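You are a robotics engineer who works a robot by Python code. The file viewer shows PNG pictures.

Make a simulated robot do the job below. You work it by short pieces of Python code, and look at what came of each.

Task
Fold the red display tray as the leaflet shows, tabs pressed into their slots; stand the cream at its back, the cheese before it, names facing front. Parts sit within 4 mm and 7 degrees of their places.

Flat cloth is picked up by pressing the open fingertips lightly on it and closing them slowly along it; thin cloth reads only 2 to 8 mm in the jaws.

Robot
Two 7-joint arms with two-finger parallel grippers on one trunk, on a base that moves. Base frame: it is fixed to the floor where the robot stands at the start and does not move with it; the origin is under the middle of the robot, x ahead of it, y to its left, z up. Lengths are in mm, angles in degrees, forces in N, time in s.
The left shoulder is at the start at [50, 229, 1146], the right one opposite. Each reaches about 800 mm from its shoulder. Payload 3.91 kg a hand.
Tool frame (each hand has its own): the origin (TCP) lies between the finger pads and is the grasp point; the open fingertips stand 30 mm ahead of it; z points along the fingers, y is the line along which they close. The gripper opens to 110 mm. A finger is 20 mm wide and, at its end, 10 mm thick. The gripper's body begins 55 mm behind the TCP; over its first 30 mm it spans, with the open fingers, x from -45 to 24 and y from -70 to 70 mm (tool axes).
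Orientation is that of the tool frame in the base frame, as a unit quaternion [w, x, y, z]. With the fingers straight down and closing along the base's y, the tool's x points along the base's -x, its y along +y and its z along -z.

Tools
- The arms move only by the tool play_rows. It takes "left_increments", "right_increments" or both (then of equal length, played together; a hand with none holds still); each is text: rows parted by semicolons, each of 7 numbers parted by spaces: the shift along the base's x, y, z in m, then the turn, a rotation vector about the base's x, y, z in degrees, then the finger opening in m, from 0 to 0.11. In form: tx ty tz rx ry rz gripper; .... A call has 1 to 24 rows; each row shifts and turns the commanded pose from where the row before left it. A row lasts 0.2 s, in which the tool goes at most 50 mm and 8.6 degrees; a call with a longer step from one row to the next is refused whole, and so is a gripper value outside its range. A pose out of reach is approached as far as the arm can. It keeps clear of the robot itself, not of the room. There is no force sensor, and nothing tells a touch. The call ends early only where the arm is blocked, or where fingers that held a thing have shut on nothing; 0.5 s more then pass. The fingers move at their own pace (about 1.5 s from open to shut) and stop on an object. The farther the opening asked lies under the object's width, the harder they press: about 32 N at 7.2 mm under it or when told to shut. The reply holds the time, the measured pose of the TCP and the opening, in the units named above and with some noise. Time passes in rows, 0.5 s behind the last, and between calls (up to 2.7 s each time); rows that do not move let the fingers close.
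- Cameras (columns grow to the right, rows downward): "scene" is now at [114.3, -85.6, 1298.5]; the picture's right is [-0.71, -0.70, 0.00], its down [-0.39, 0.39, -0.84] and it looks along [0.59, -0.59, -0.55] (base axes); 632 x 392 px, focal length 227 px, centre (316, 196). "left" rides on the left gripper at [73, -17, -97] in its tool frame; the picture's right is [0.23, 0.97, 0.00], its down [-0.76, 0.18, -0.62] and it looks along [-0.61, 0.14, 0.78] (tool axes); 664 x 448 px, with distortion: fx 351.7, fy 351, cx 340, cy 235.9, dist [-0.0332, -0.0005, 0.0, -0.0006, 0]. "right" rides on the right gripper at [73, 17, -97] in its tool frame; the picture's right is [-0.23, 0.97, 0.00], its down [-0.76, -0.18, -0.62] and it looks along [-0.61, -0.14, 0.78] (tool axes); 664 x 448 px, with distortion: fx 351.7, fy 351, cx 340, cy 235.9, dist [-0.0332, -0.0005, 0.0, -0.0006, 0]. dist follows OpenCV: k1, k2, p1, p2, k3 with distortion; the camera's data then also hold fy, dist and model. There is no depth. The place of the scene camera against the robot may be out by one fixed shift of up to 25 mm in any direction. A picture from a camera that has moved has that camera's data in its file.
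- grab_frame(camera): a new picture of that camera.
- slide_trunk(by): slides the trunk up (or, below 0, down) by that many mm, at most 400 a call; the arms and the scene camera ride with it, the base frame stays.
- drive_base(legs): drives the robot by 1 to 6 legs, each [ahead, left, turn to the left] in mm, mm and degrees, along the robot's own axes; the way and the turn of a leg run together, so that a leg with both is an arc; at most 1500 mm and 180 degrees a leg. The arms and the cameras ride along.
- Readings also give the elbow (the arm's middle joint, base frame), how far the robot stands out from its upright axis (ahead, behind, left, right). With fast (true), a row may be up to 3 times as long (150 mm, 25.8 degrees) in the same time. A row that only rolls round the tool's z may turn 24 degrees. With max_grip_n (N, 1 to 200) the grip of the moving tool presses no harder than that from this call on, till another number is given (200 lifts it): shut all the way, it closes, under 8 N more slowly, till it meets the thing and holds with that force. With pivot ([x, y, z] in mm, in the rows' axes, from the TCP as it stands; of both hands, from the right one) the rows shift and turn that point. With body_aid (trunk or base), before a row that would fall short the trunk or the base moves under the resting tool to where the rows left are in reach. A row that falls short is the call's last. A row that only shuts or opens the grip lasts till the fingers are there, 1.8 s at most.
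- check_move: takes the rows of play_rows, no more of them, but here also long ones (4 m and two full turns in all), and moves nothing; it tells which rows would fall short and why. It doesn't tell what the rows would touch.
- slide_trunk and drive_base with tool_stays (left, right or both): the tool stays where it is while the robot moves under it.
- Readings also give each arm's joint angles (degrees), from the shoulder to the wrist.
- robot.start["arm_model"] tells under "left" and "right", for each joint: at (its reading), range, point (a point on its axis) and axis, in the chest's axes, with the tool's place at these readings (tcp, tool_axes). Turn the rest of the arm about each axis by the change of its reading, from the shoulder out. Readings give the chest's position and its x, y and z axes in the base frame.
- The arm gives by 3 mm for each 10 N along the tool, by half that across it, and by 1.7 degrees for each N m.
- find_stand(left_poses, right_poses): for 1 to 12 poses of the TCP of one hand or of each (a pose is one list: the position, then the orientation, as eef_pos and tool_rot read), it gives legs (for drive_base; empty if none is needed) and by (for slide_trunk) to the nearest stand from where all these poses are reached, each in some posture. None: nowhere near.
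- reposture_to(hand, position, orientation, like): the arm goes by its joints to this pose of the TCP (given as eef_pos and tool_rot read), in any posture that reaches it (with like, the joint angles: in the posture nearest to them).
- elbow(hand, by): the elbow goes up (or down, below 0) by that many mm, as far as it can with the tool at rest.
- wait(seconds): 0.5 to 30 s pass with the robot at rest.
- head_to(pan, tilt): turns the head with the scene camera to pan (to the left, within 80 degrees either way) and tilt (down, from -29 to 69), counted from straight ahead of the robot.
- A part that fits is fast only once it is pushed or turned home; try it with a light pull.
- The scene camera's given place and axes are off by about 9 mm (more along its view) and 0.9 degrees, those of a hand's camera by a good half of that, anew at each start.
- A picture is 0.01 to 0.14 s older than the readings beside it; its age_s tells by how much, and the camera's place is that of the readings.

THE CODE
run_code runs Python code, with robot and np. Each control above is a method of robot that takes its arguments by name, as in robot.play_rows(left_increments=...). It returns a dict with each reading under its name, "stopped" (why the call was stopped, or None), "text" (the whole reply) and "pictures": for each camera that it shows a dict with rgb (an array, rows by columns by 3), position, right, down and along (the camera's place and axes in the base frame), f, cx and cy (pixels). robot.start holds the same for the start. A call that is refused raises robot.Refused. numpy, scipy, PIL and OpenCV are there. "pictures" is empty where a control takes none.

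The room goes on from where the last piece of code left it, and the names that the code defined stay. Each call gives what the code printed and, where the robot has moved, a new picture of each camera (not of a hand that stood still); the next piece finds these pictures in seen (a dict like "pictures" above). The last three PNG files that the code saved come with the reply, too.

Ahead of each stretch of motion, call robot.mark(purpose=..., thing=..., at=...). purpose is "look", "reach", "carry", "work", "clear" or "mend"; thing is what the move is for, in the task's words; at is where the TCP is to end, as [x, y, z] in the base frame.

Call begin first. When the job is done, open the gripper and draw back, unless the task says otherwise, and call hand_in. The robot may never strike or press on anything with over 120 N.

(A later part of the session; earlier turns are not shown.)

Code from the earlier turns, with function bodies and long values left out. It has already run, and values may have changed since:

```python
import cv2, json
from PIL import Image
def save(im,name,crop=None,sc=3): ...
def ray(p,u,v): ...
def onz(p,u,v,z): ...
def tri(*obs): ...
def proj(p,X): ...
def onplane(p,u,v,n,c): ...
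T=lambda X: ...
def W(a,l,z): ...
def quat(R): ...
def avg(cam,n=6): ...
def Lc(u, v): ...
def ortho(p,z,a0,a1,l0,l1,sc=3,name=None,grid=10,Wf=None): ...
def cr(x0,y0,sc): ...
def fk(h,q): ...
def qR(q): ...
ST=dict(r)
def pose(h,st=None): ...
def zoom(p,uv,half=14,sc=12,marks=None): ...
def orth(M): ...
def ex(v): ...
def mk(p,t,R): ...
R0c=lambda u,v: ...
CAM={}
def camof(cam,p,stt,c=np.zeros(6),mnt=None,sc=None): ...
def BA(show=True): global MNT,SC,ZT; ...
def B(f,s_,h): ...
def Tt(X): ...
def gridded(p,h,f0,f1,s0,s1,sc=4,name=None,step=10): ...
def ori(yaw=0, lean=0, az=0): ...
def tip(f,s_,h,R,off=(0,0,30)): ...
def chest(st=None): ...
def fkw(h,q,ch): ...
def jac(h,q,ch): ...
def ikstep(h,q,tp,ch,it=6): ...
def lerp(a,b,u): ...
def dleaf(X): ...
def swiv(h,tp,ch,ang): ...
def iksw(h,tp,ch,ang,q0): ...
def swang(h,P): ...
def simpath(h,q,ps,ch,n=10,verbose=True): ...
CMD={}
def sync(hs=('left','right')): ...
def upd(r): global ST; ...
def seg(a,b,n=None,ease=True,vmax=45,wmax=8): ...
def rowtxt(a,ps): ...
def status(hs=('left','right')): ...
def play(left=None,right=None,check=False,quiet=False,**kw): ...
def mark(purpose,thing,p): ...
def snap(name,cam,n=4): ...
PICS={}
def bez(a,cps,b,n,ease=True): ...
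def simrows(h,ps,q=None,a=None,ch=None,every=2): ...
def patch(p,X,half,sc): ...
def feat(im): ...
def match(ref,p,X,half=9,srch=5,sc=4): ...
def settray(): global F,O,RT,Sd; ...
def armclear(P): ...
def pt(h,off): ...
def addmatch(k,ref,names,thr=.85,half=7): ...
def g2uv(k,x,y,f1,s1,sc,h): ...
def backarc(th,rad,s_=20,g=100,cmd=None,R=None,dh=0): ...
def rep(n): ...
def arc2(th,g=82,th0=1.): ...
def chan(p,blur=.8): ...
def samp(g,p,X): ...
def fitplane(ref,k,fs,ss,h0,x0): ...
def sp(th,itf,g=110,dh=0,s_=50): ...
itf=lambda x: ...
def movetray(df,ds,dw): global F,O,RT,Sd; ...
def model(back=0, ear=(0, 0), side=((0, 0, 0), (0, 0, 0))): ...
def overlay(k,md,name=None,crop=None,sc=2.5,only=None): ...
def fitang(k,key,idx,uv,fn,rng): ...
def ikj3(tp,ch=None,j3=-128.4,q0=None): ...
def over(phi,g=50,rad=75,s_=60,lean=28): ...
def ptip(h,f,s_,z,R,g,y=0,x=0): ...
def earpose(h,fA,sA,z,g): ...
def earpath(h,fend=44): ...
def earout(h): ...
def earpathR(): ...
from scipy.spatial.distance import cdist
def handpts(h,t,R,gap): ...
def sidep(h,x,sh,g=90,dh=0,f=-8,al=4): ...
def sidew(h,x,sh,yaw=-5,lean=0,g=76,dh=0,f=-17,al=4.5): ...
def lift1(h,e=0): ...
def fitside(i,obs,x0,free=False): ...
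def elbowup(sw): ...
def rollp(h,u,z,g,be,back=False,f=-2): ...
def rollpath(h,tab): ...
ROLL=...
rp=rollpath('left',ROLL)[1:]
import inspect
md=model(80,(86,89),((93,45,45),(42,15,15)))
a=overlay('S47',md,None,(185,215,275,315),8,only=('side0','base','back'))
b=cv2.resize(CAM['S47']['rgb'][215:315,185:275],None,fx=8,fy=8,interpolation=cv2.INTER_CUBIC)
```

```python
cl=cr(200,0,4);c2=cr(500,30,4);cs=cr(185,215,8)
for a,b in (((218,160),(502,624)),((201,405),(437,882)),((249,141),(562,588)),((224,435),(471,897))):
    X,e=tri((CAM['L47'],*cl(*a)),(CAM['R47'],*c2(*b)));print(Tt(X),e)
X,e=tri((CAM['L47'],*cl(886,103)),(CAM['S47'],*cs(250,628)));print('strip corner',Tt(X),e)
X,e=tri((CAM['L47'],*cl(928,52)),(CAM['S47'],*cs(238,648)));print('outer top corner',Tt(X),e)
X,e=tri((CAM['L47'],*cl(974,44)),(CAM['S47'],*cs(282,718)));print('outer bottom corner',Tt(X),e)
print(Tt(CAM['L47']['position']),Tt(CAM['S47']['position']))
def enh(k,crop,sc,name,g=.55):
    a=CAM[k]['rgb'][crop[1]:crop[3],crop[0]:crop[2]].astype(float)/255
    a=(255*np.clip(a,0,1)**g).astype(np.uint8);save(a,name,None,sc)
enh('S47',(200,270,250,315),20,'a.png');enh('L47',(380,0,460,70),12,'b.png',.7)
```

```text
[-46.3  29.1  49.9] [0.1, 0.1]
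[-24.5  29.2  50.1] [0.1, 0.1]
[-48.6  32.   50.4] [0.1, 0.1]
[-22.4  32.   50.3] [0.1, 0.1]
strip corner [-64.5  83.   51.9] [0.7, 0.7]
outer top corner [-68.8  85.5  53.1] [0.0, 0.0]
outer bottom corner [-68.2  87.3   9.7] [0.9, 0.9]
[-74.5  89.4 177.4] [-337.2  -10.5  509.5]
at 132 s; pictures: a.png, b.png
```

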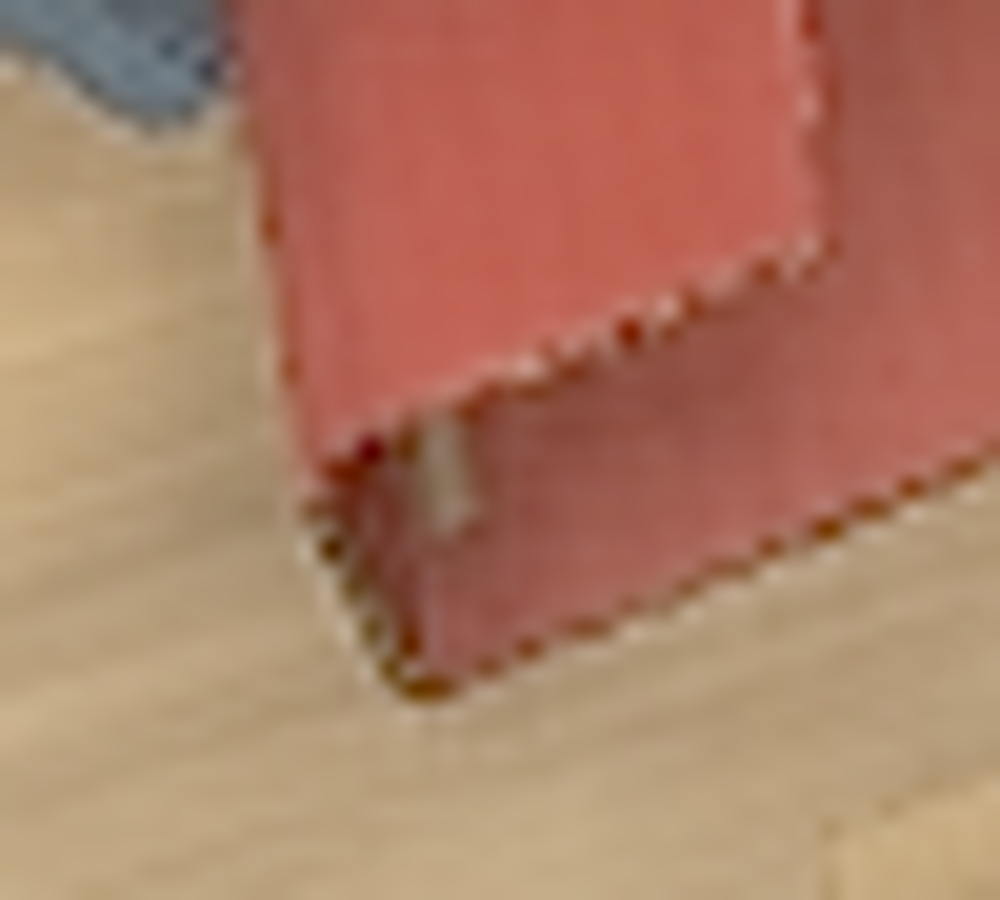

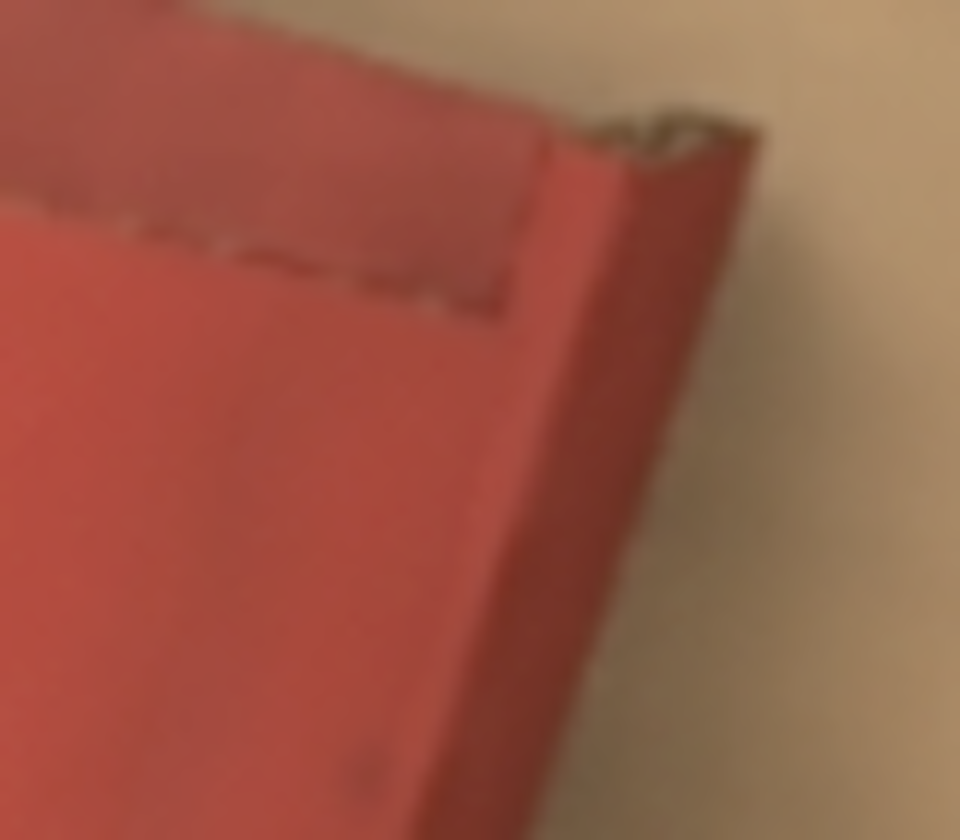

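```python
md=model(80,(86,89),((96,80,10),(42,15,15)))
overlay('R47',md,'a.png',(0,100,340,340),4,only=('side1','base','slot1'))
overlay('L47',md,'b.png',(0,100,300,310),4,only=('back','ear1','base','slot1'))
overlay('S47',md,'c.png',(185,195,330,315),8,only=('side','base','back'))
```

```text
at 132 s; pictures: a.png, b.png, c.png
```

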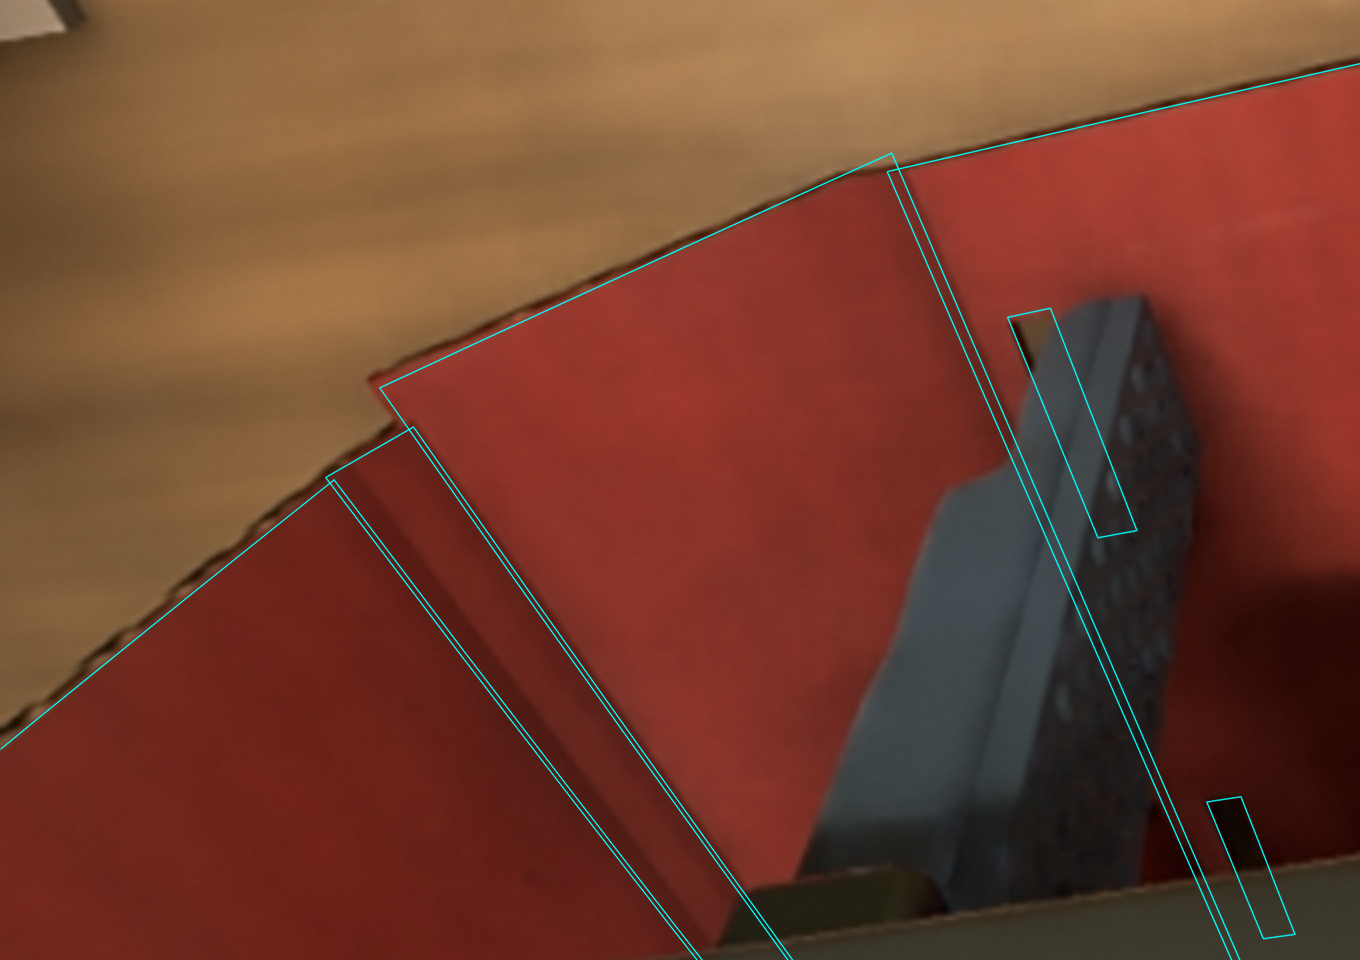

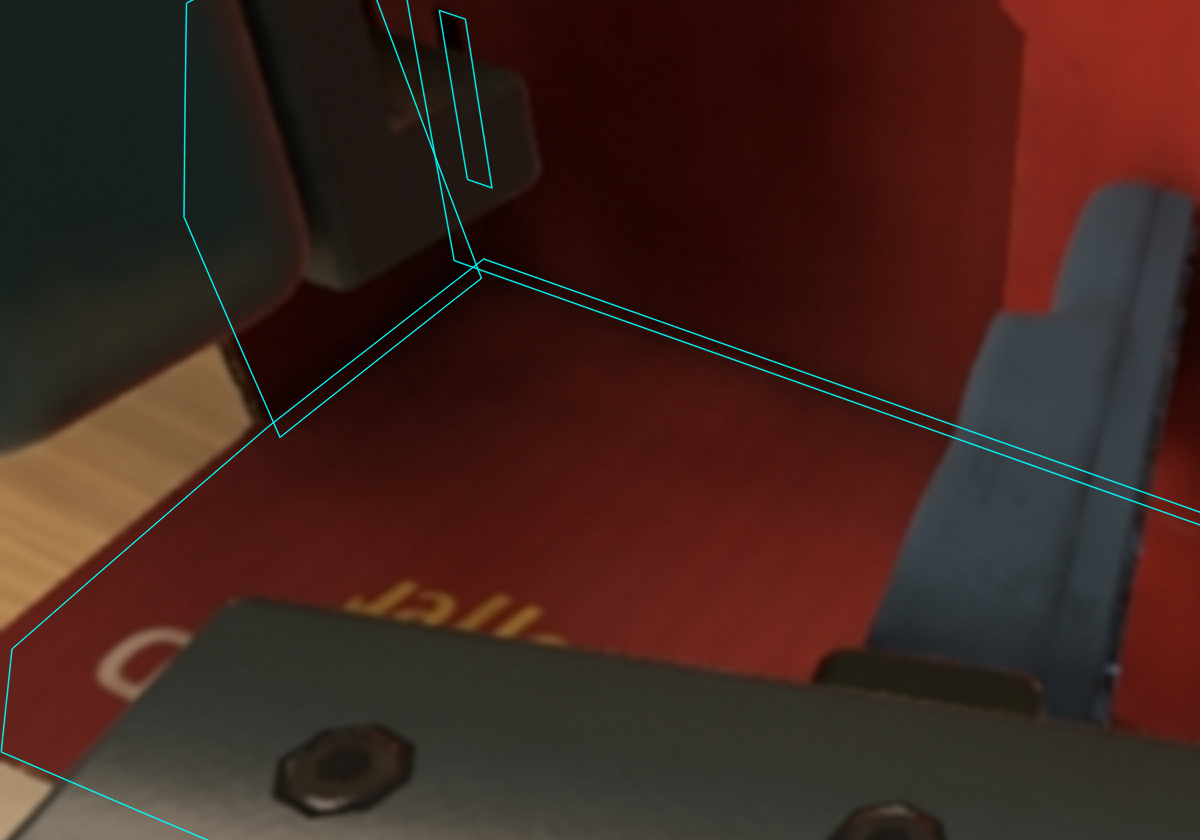

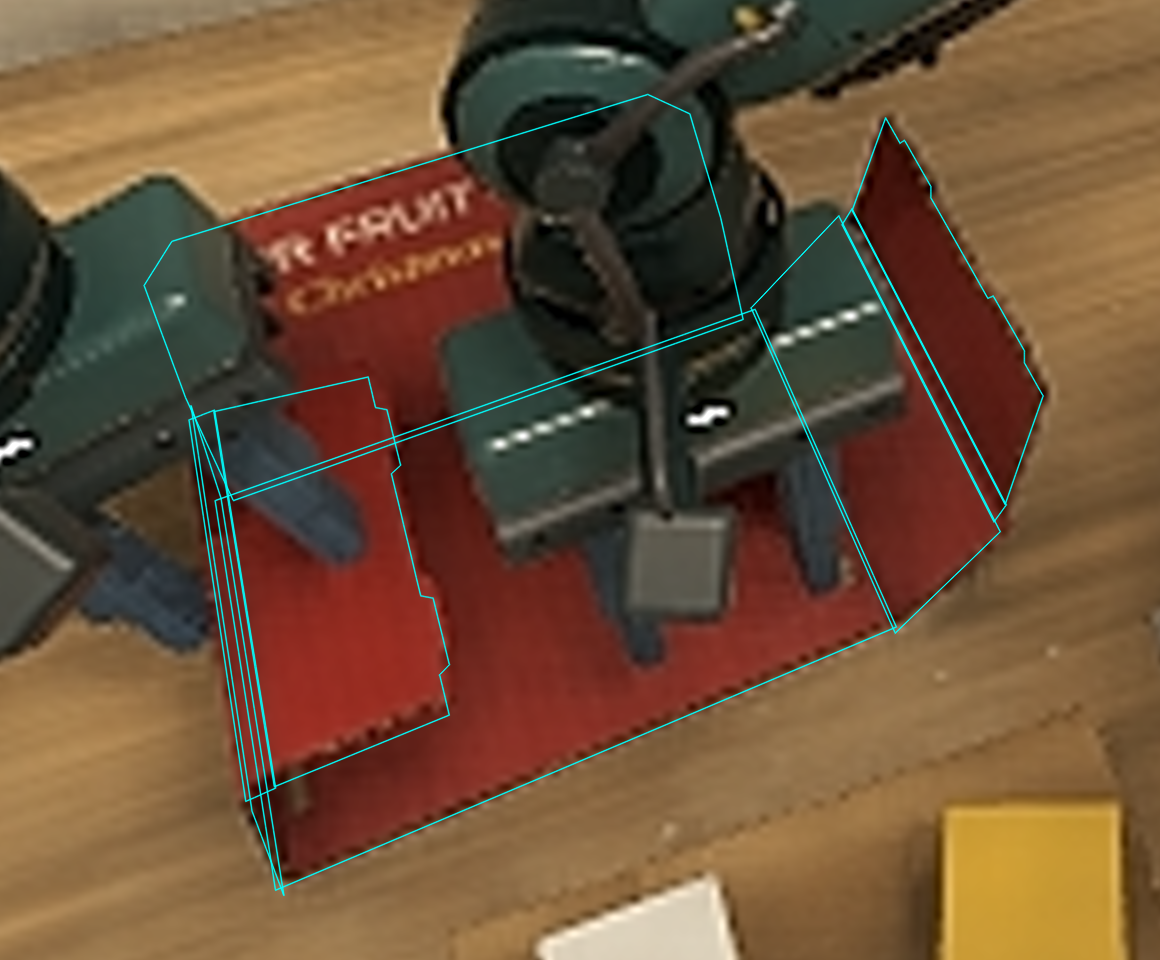

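```python
for k in ('L43','L44','L45','L46'):
    if k in PICS:
        t,R=pose('left',PICS[k][2]);print(k,Tt(t+30*R[:,2]),PICS[k][2]['left_finger_gap'])
def shift(p,df=0,ds=0,dh=0,g=None): return (p[0]+RT@np.array([df,ds,dh],float),p[1],p[2] if g is None else g)
def pads(h):
    g=ST[h+'_finger_gap'];print('pad tips',pt(h,[0,-g/2,30]),pt(h,[0,g/2,30]))
p=shift(CMD['left'],0,6,1.5)
mark('work','left inner wall of the tray',p)
play(left=seg(CMD['left'],p,2));pads('left')
for n,c in (('L48','left'),('R48','right'),('S48','scene')): snap(n,c)
md=model(80,(86,89),((90,85,15),(42,15,15)))
overlay('L48',md,'a.png',(200,0,500,310),4,only=('side0','base'))
overlay('R48',md,'b.png',(500,30,664,290),4,only=('side0','base'))
overlay('S48',md,'c.png',(185,195,330,315),8,only=('base','back'))
```

```text
L43 [ -8.2 146.5  17.9] 77.8
L44 [-8.8 49.5 80.3] 19.9
L45 [ -4.5 183.5  61.7] 45.6
L46 [-2.5 70.  46.9] 35.4
left tip [-1.8 76.3 46.8] err [-1.6 -3.5  6.8] [-0.9 -0.2 -0.1] gap 35.8 q [  93.8   32.2 -117.2   97.4  -83.    49.8 -114.2] sw 70 clr 287
t 132.3 chest [-471.6   35.8  377.1] stopped None
pad tips [-1.8 59.1 51.7] [-1.7 93.5 41.9]
at 132 s; pictures: scene, left, a.png, b.png, c.png
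```

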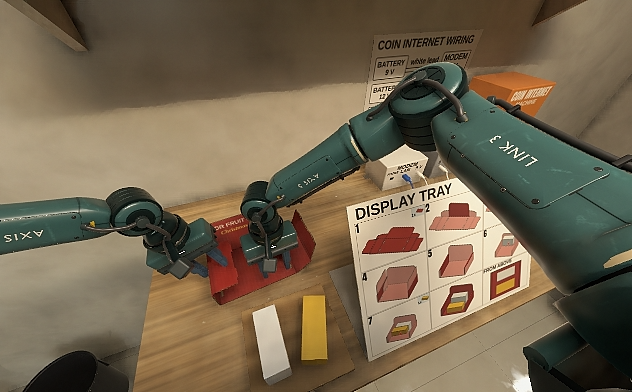

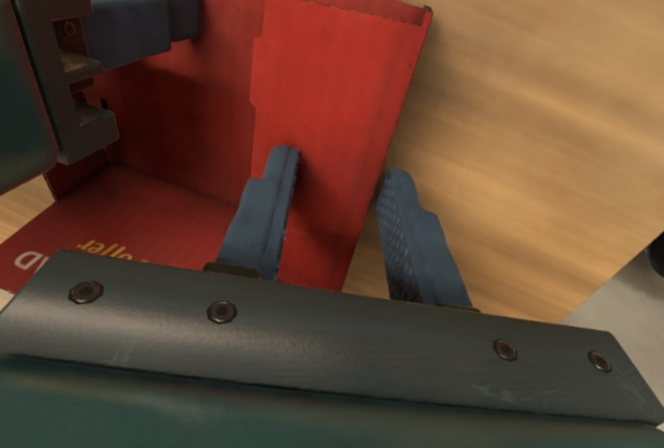

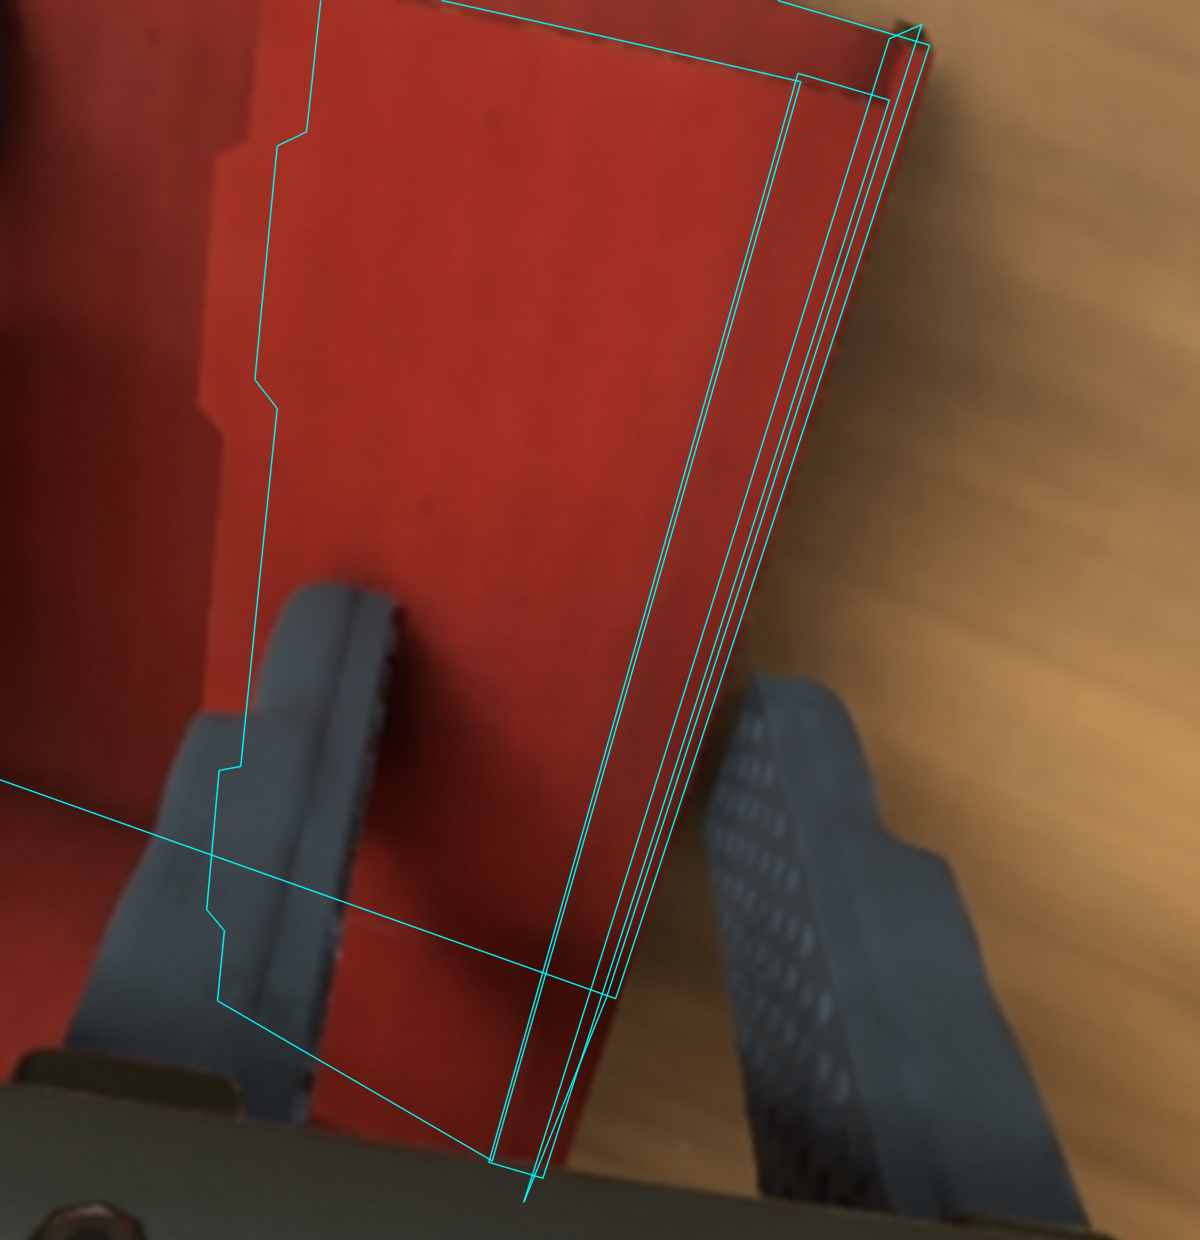

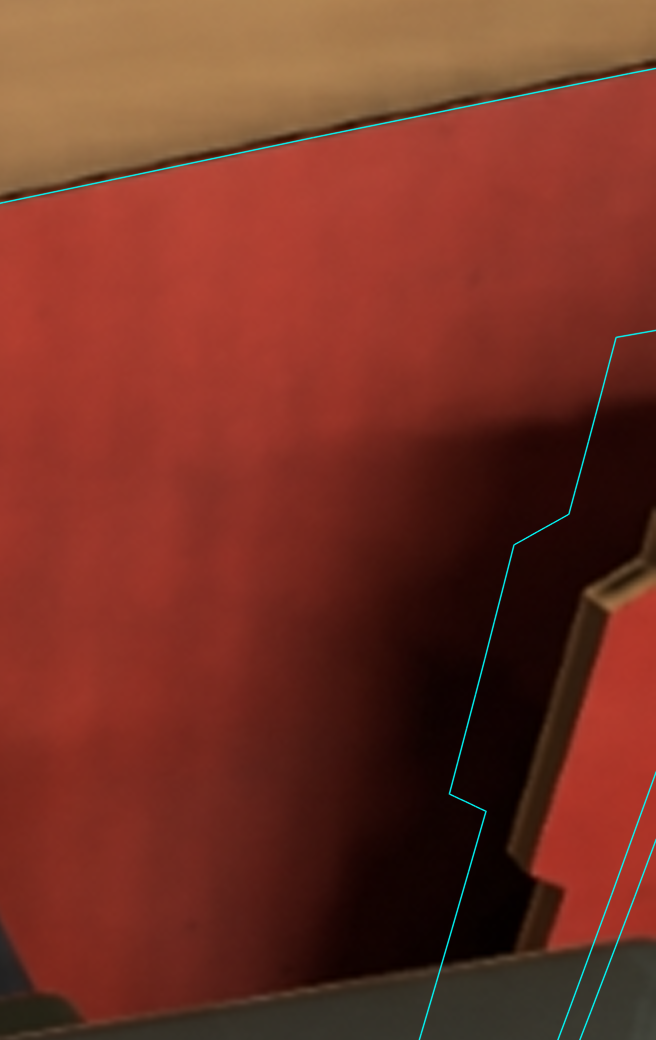

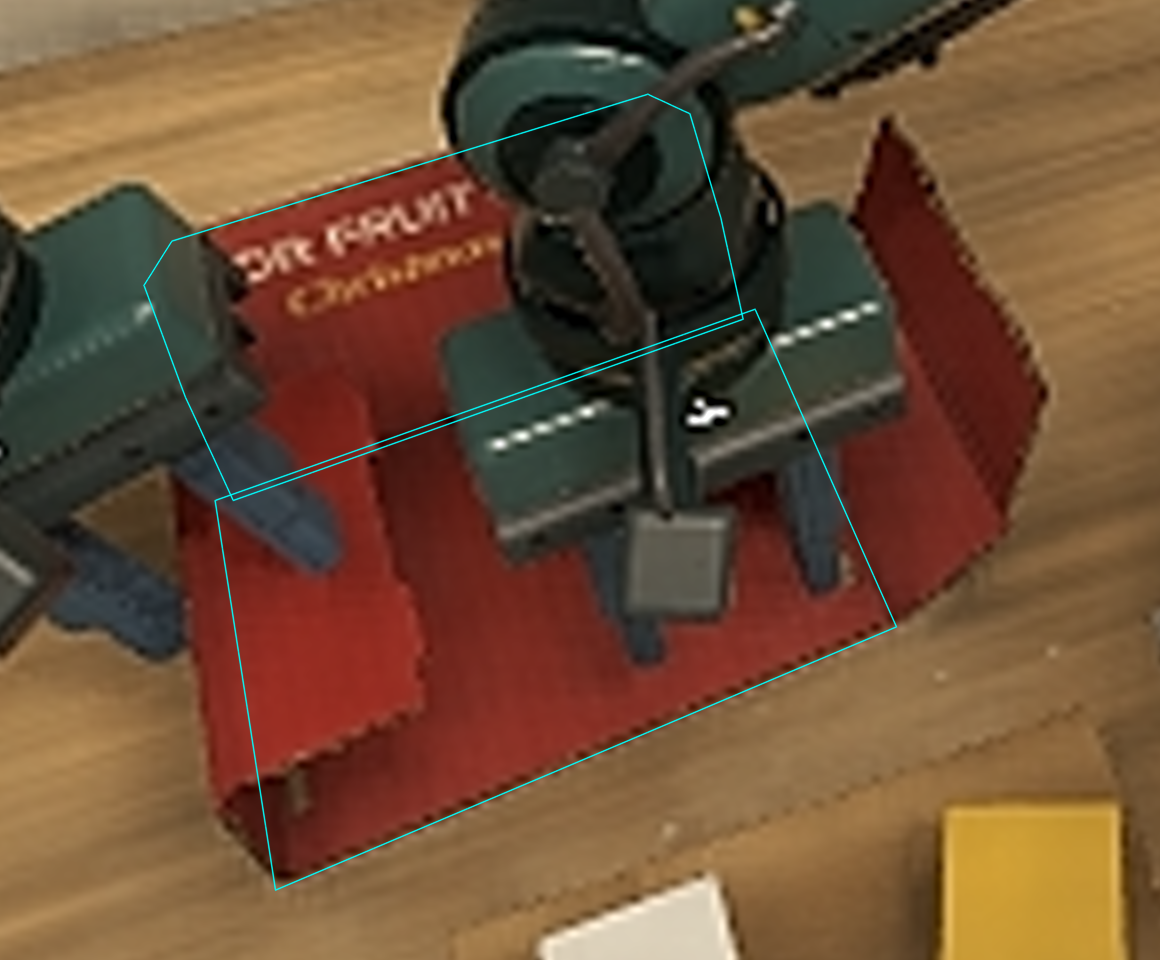

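```python
p=shift(CMD['left'],0,.8,-7.5)
mark('work','left inner wall of the tray',p)
play(left=seg(CMD['left'],p,2));pads('left')
for n,c in (('L49','left'),('R49','right'),('S49','scene')): snap(n,c)
overlay('L49',md,'a.png',(200,0,500,310),4,only=('base',))
overlay('R49',md,'b.png',(500,30,664,290),4,only=('base',))
overlay('S49',md,'c.png',(185,195,330,315),8,only=('base','back'))
```

```text
left tip [-1.8 80.4 37.1] err [-1.6 -0.2  4.6] [-0.7 -0.1 -0.1] gap 35.6 q [  92.9   32.2 -117.6   97.   -83.7   49.2 -114.4] sw 70 clr 291
t 133.1 chest [-470.6   37.   376.6] stopped None
pad tips [-1.9 63.3 41.9] [-1.8 97.5 32.3]
at 133 s; pictures: scene, left, a.png, b.png, c.png
```

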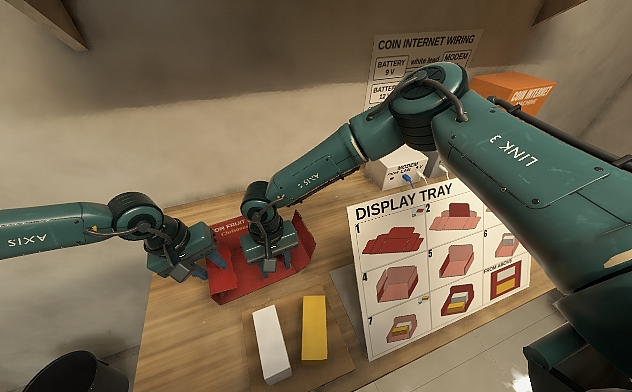

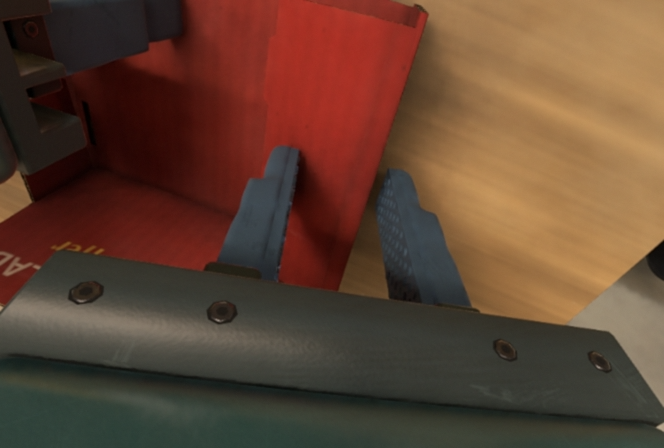

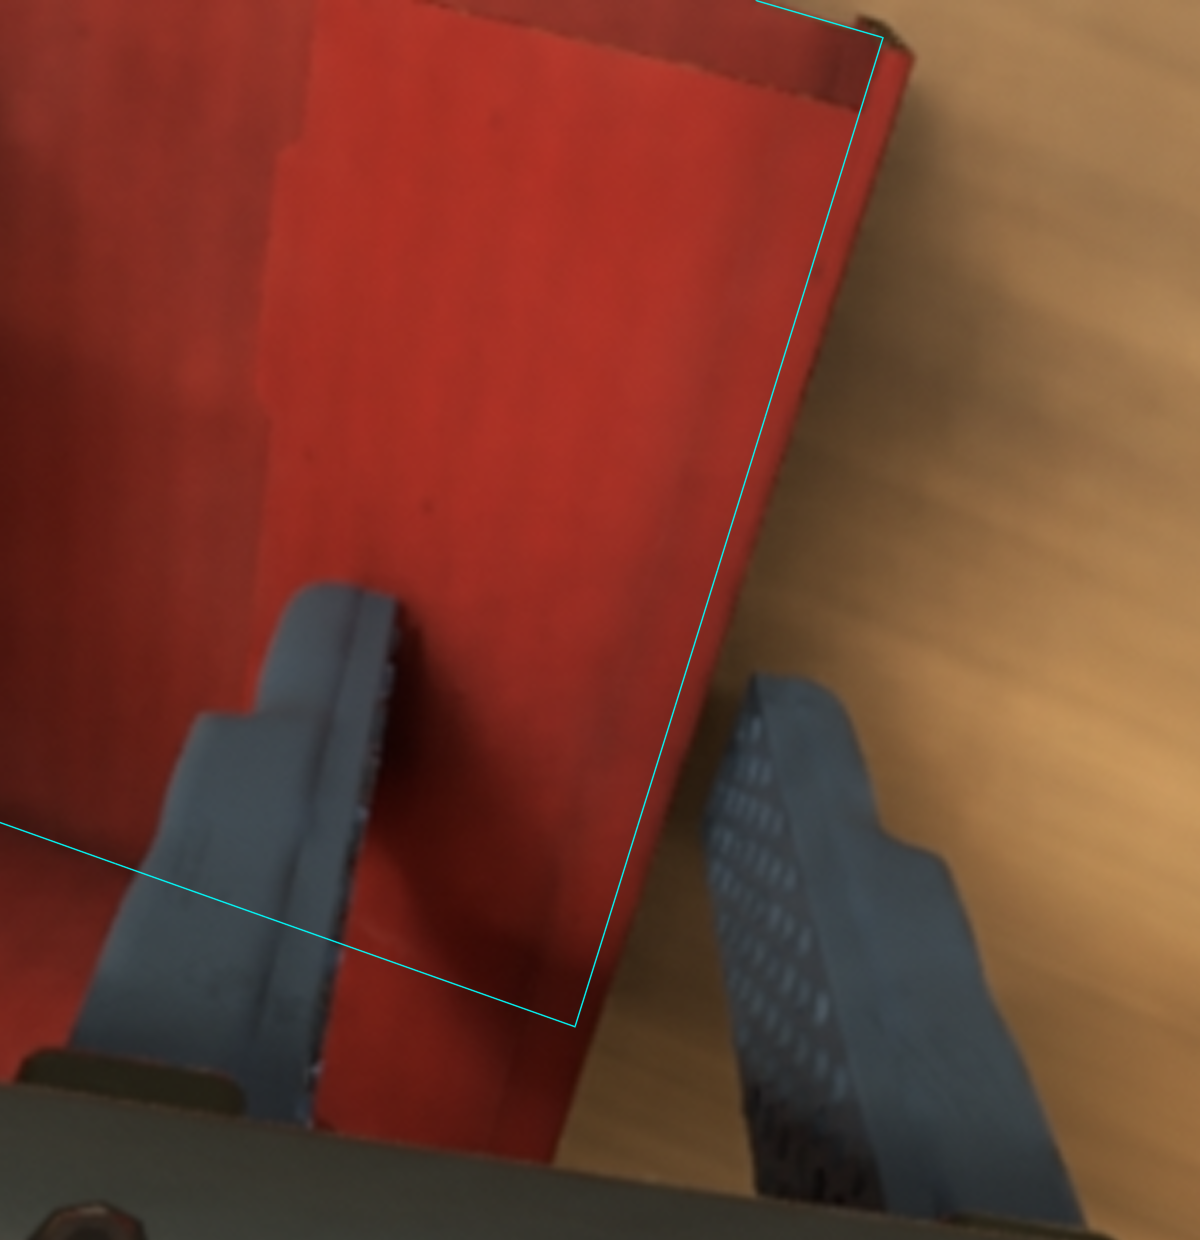

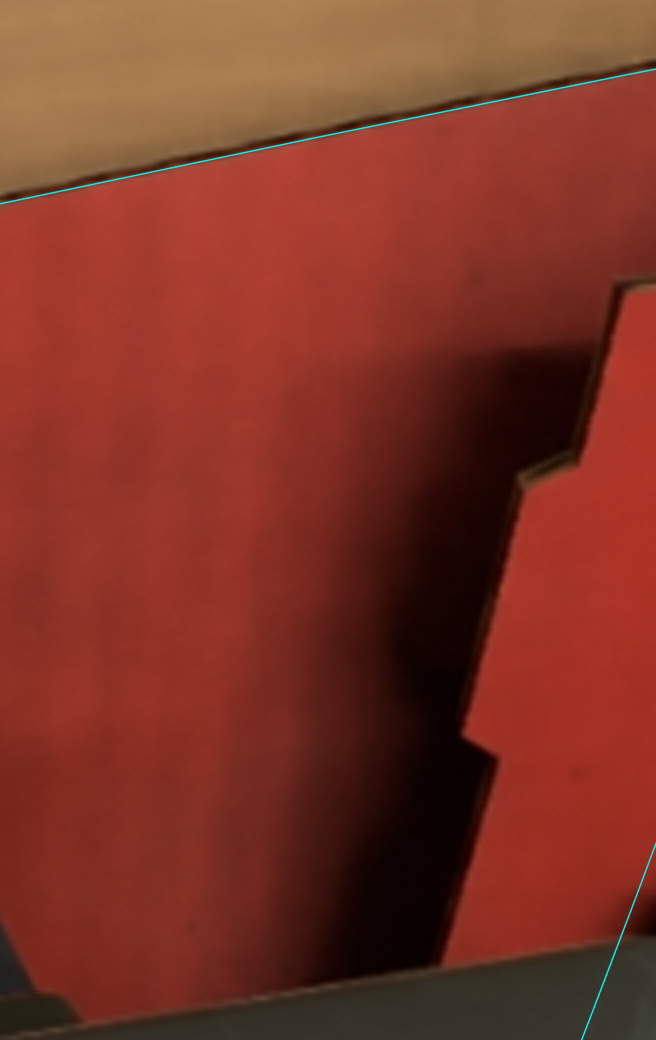

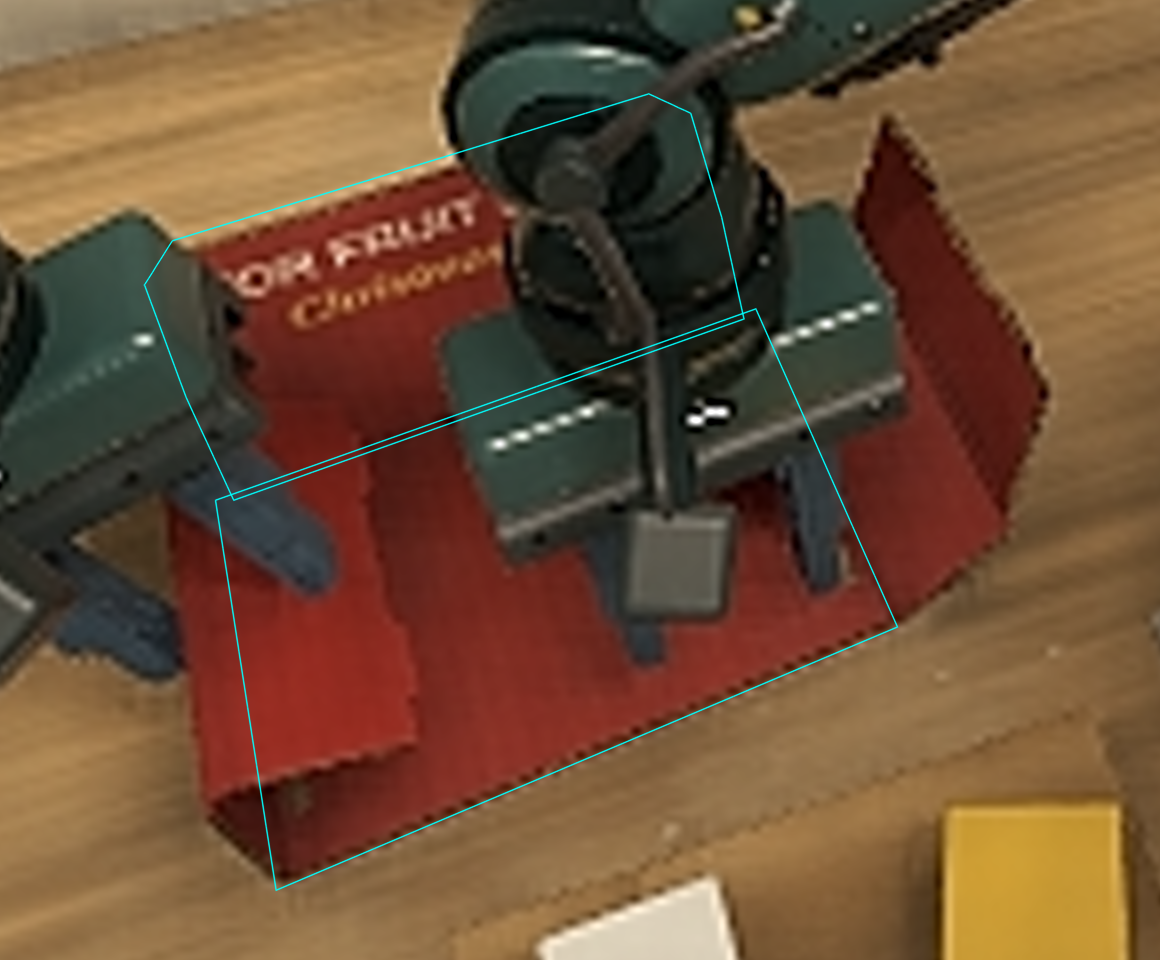

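```python
for a,b in (((278,152),(522,491)),((256,388),(461,738)),((304,141),(578,464)),((273,412),(497,758))):
    X,e=tri((CAM['L49'],*cl(*a)),(CAM['R49'],*c2(*b)));print(Tt(X),e)
for uv in ((858,110),(877,45),(913,58)): print([Tt(onz(CAM['L49'],*cl(*uv),O[2]+h)) for h in (50,53)])
def stretch(k,crop,sc,name,ch=0,lo=None,hi=None):
    a=CAM[k]['rgb'][crop[1]:crop[3],crop[0]:crop[2],ch].astype(float)
    lo=np.percentile(a,2) if lo is None else lo;hi=np.percentile(a,98) if hi is None else hi
    save((255*np.clip((a-lo)/(hi-lo),0,1)).astype(np.uint8),name,None,sc)
stretch('L49',(250,0,450,300),4,'a.png',0,90,180)
enh('S49',(200,270,250,315),20,'b.png')
```

```text
[-46.   41.6  32.3] [0.1, 0.1]
[-23.9  41.6  32.4] [0.3, 0.3]
[-47.8  44.4  33.4] [0.0, 0.0]
[-22.3  44.1  33.7] [0.5, 0.5]
[array([-63.8,  92.7,  50. ]), array([-64. ,  92.8,  53. ])]
[array([-67.9,  92.6,  50. ]), array([-68.1,  92.8,  53. ])]
[array([-67.8,  95.3,  50. ]), array([-68. ,  95.4,  53. ])]
at 133 s; pictures: a.png, b.png
```

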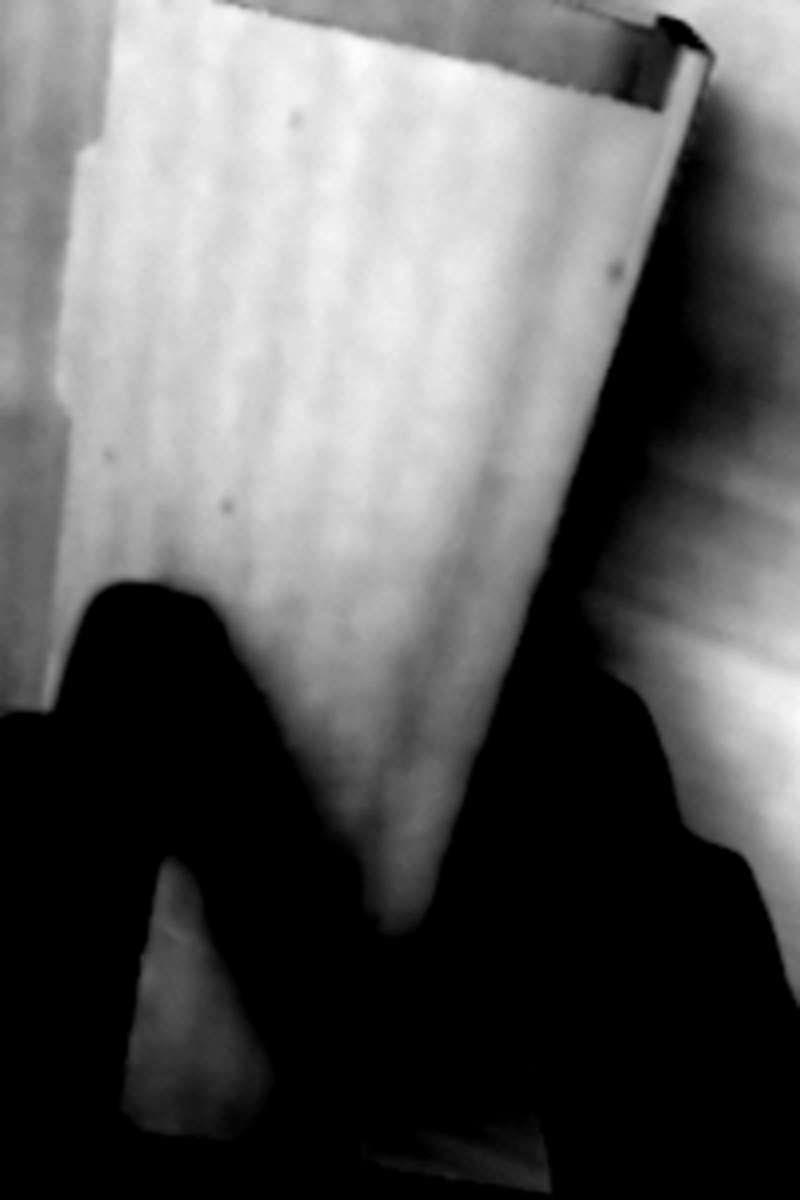

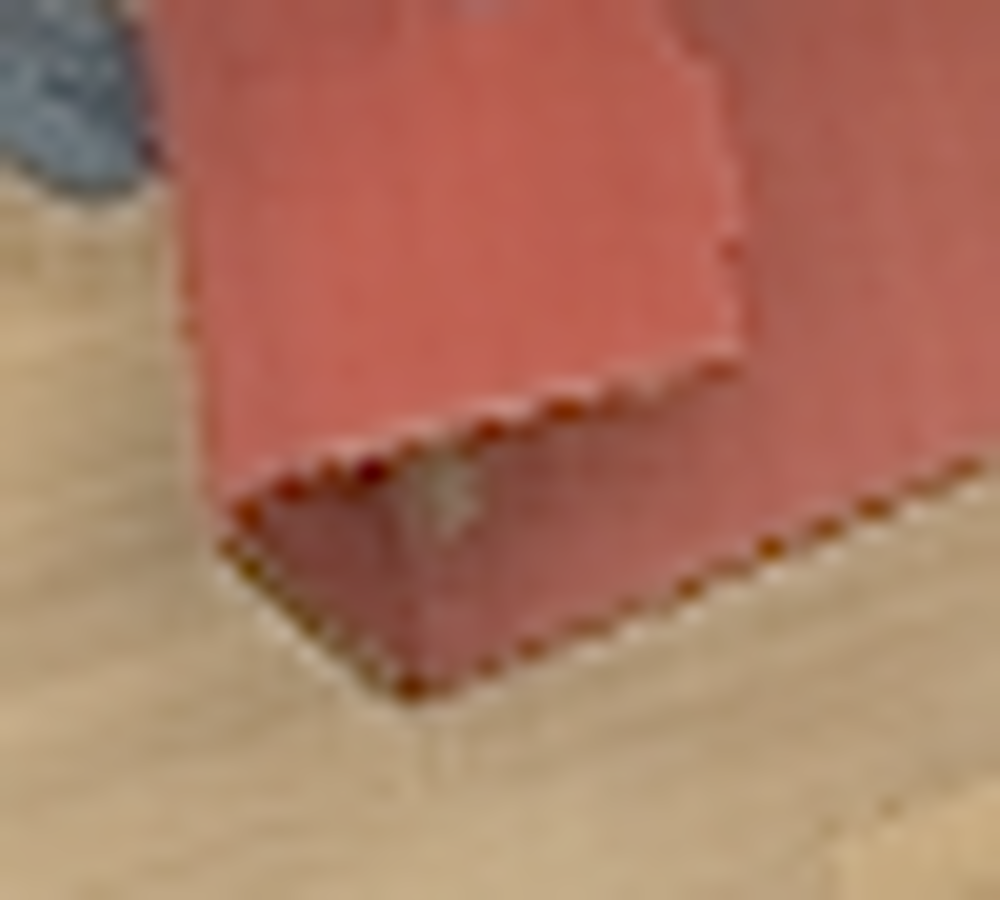

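```python
ps=[shift(rollp('left',u,z,g,be),0,1.2,-1.8) for u,z,g,be in ((65.5,36.3,30,13),(68.8,31.9,25.6,9),(72.5,29.5,21.4,5))]
mark('work','left inner wall of the tray',ps[-1])
play(left=ps);pads('left')
def look3(n,cL=(200,0,500,310),cR=(500,0,664,290)):
    for k,c in (('L','left'),('R','right'),('S','scene')): snap(k+str(n),c)
    overlay('L%d'%n,md,'a.png',cL,4,only=('base','slot'))
    overlay('R%d'%n,md,'b.png',cR,4,only=('base','slot'))
    overlay('S%d'%n,md,'c.png',(185,195,330,315),8,only=('base','back'))
look3(50)
```

```text
left tip [-1.  80.6 28.1] err [-0.8 -2.5  3.8] [-0.6 -0.1 -0.1] gap 21.3 q [  94.3   24.7 -120.1   93.3  -85.3   56.2 -109. ] sw 67 clr 257
t 134.1 chest [-470.6   36.7  376.7] stopped None
pad tips [-1.  70.  29.1] [-1.  91.2 27.1]
at 134 s; pictures: scene, left, a.png, b.png, c.png
```

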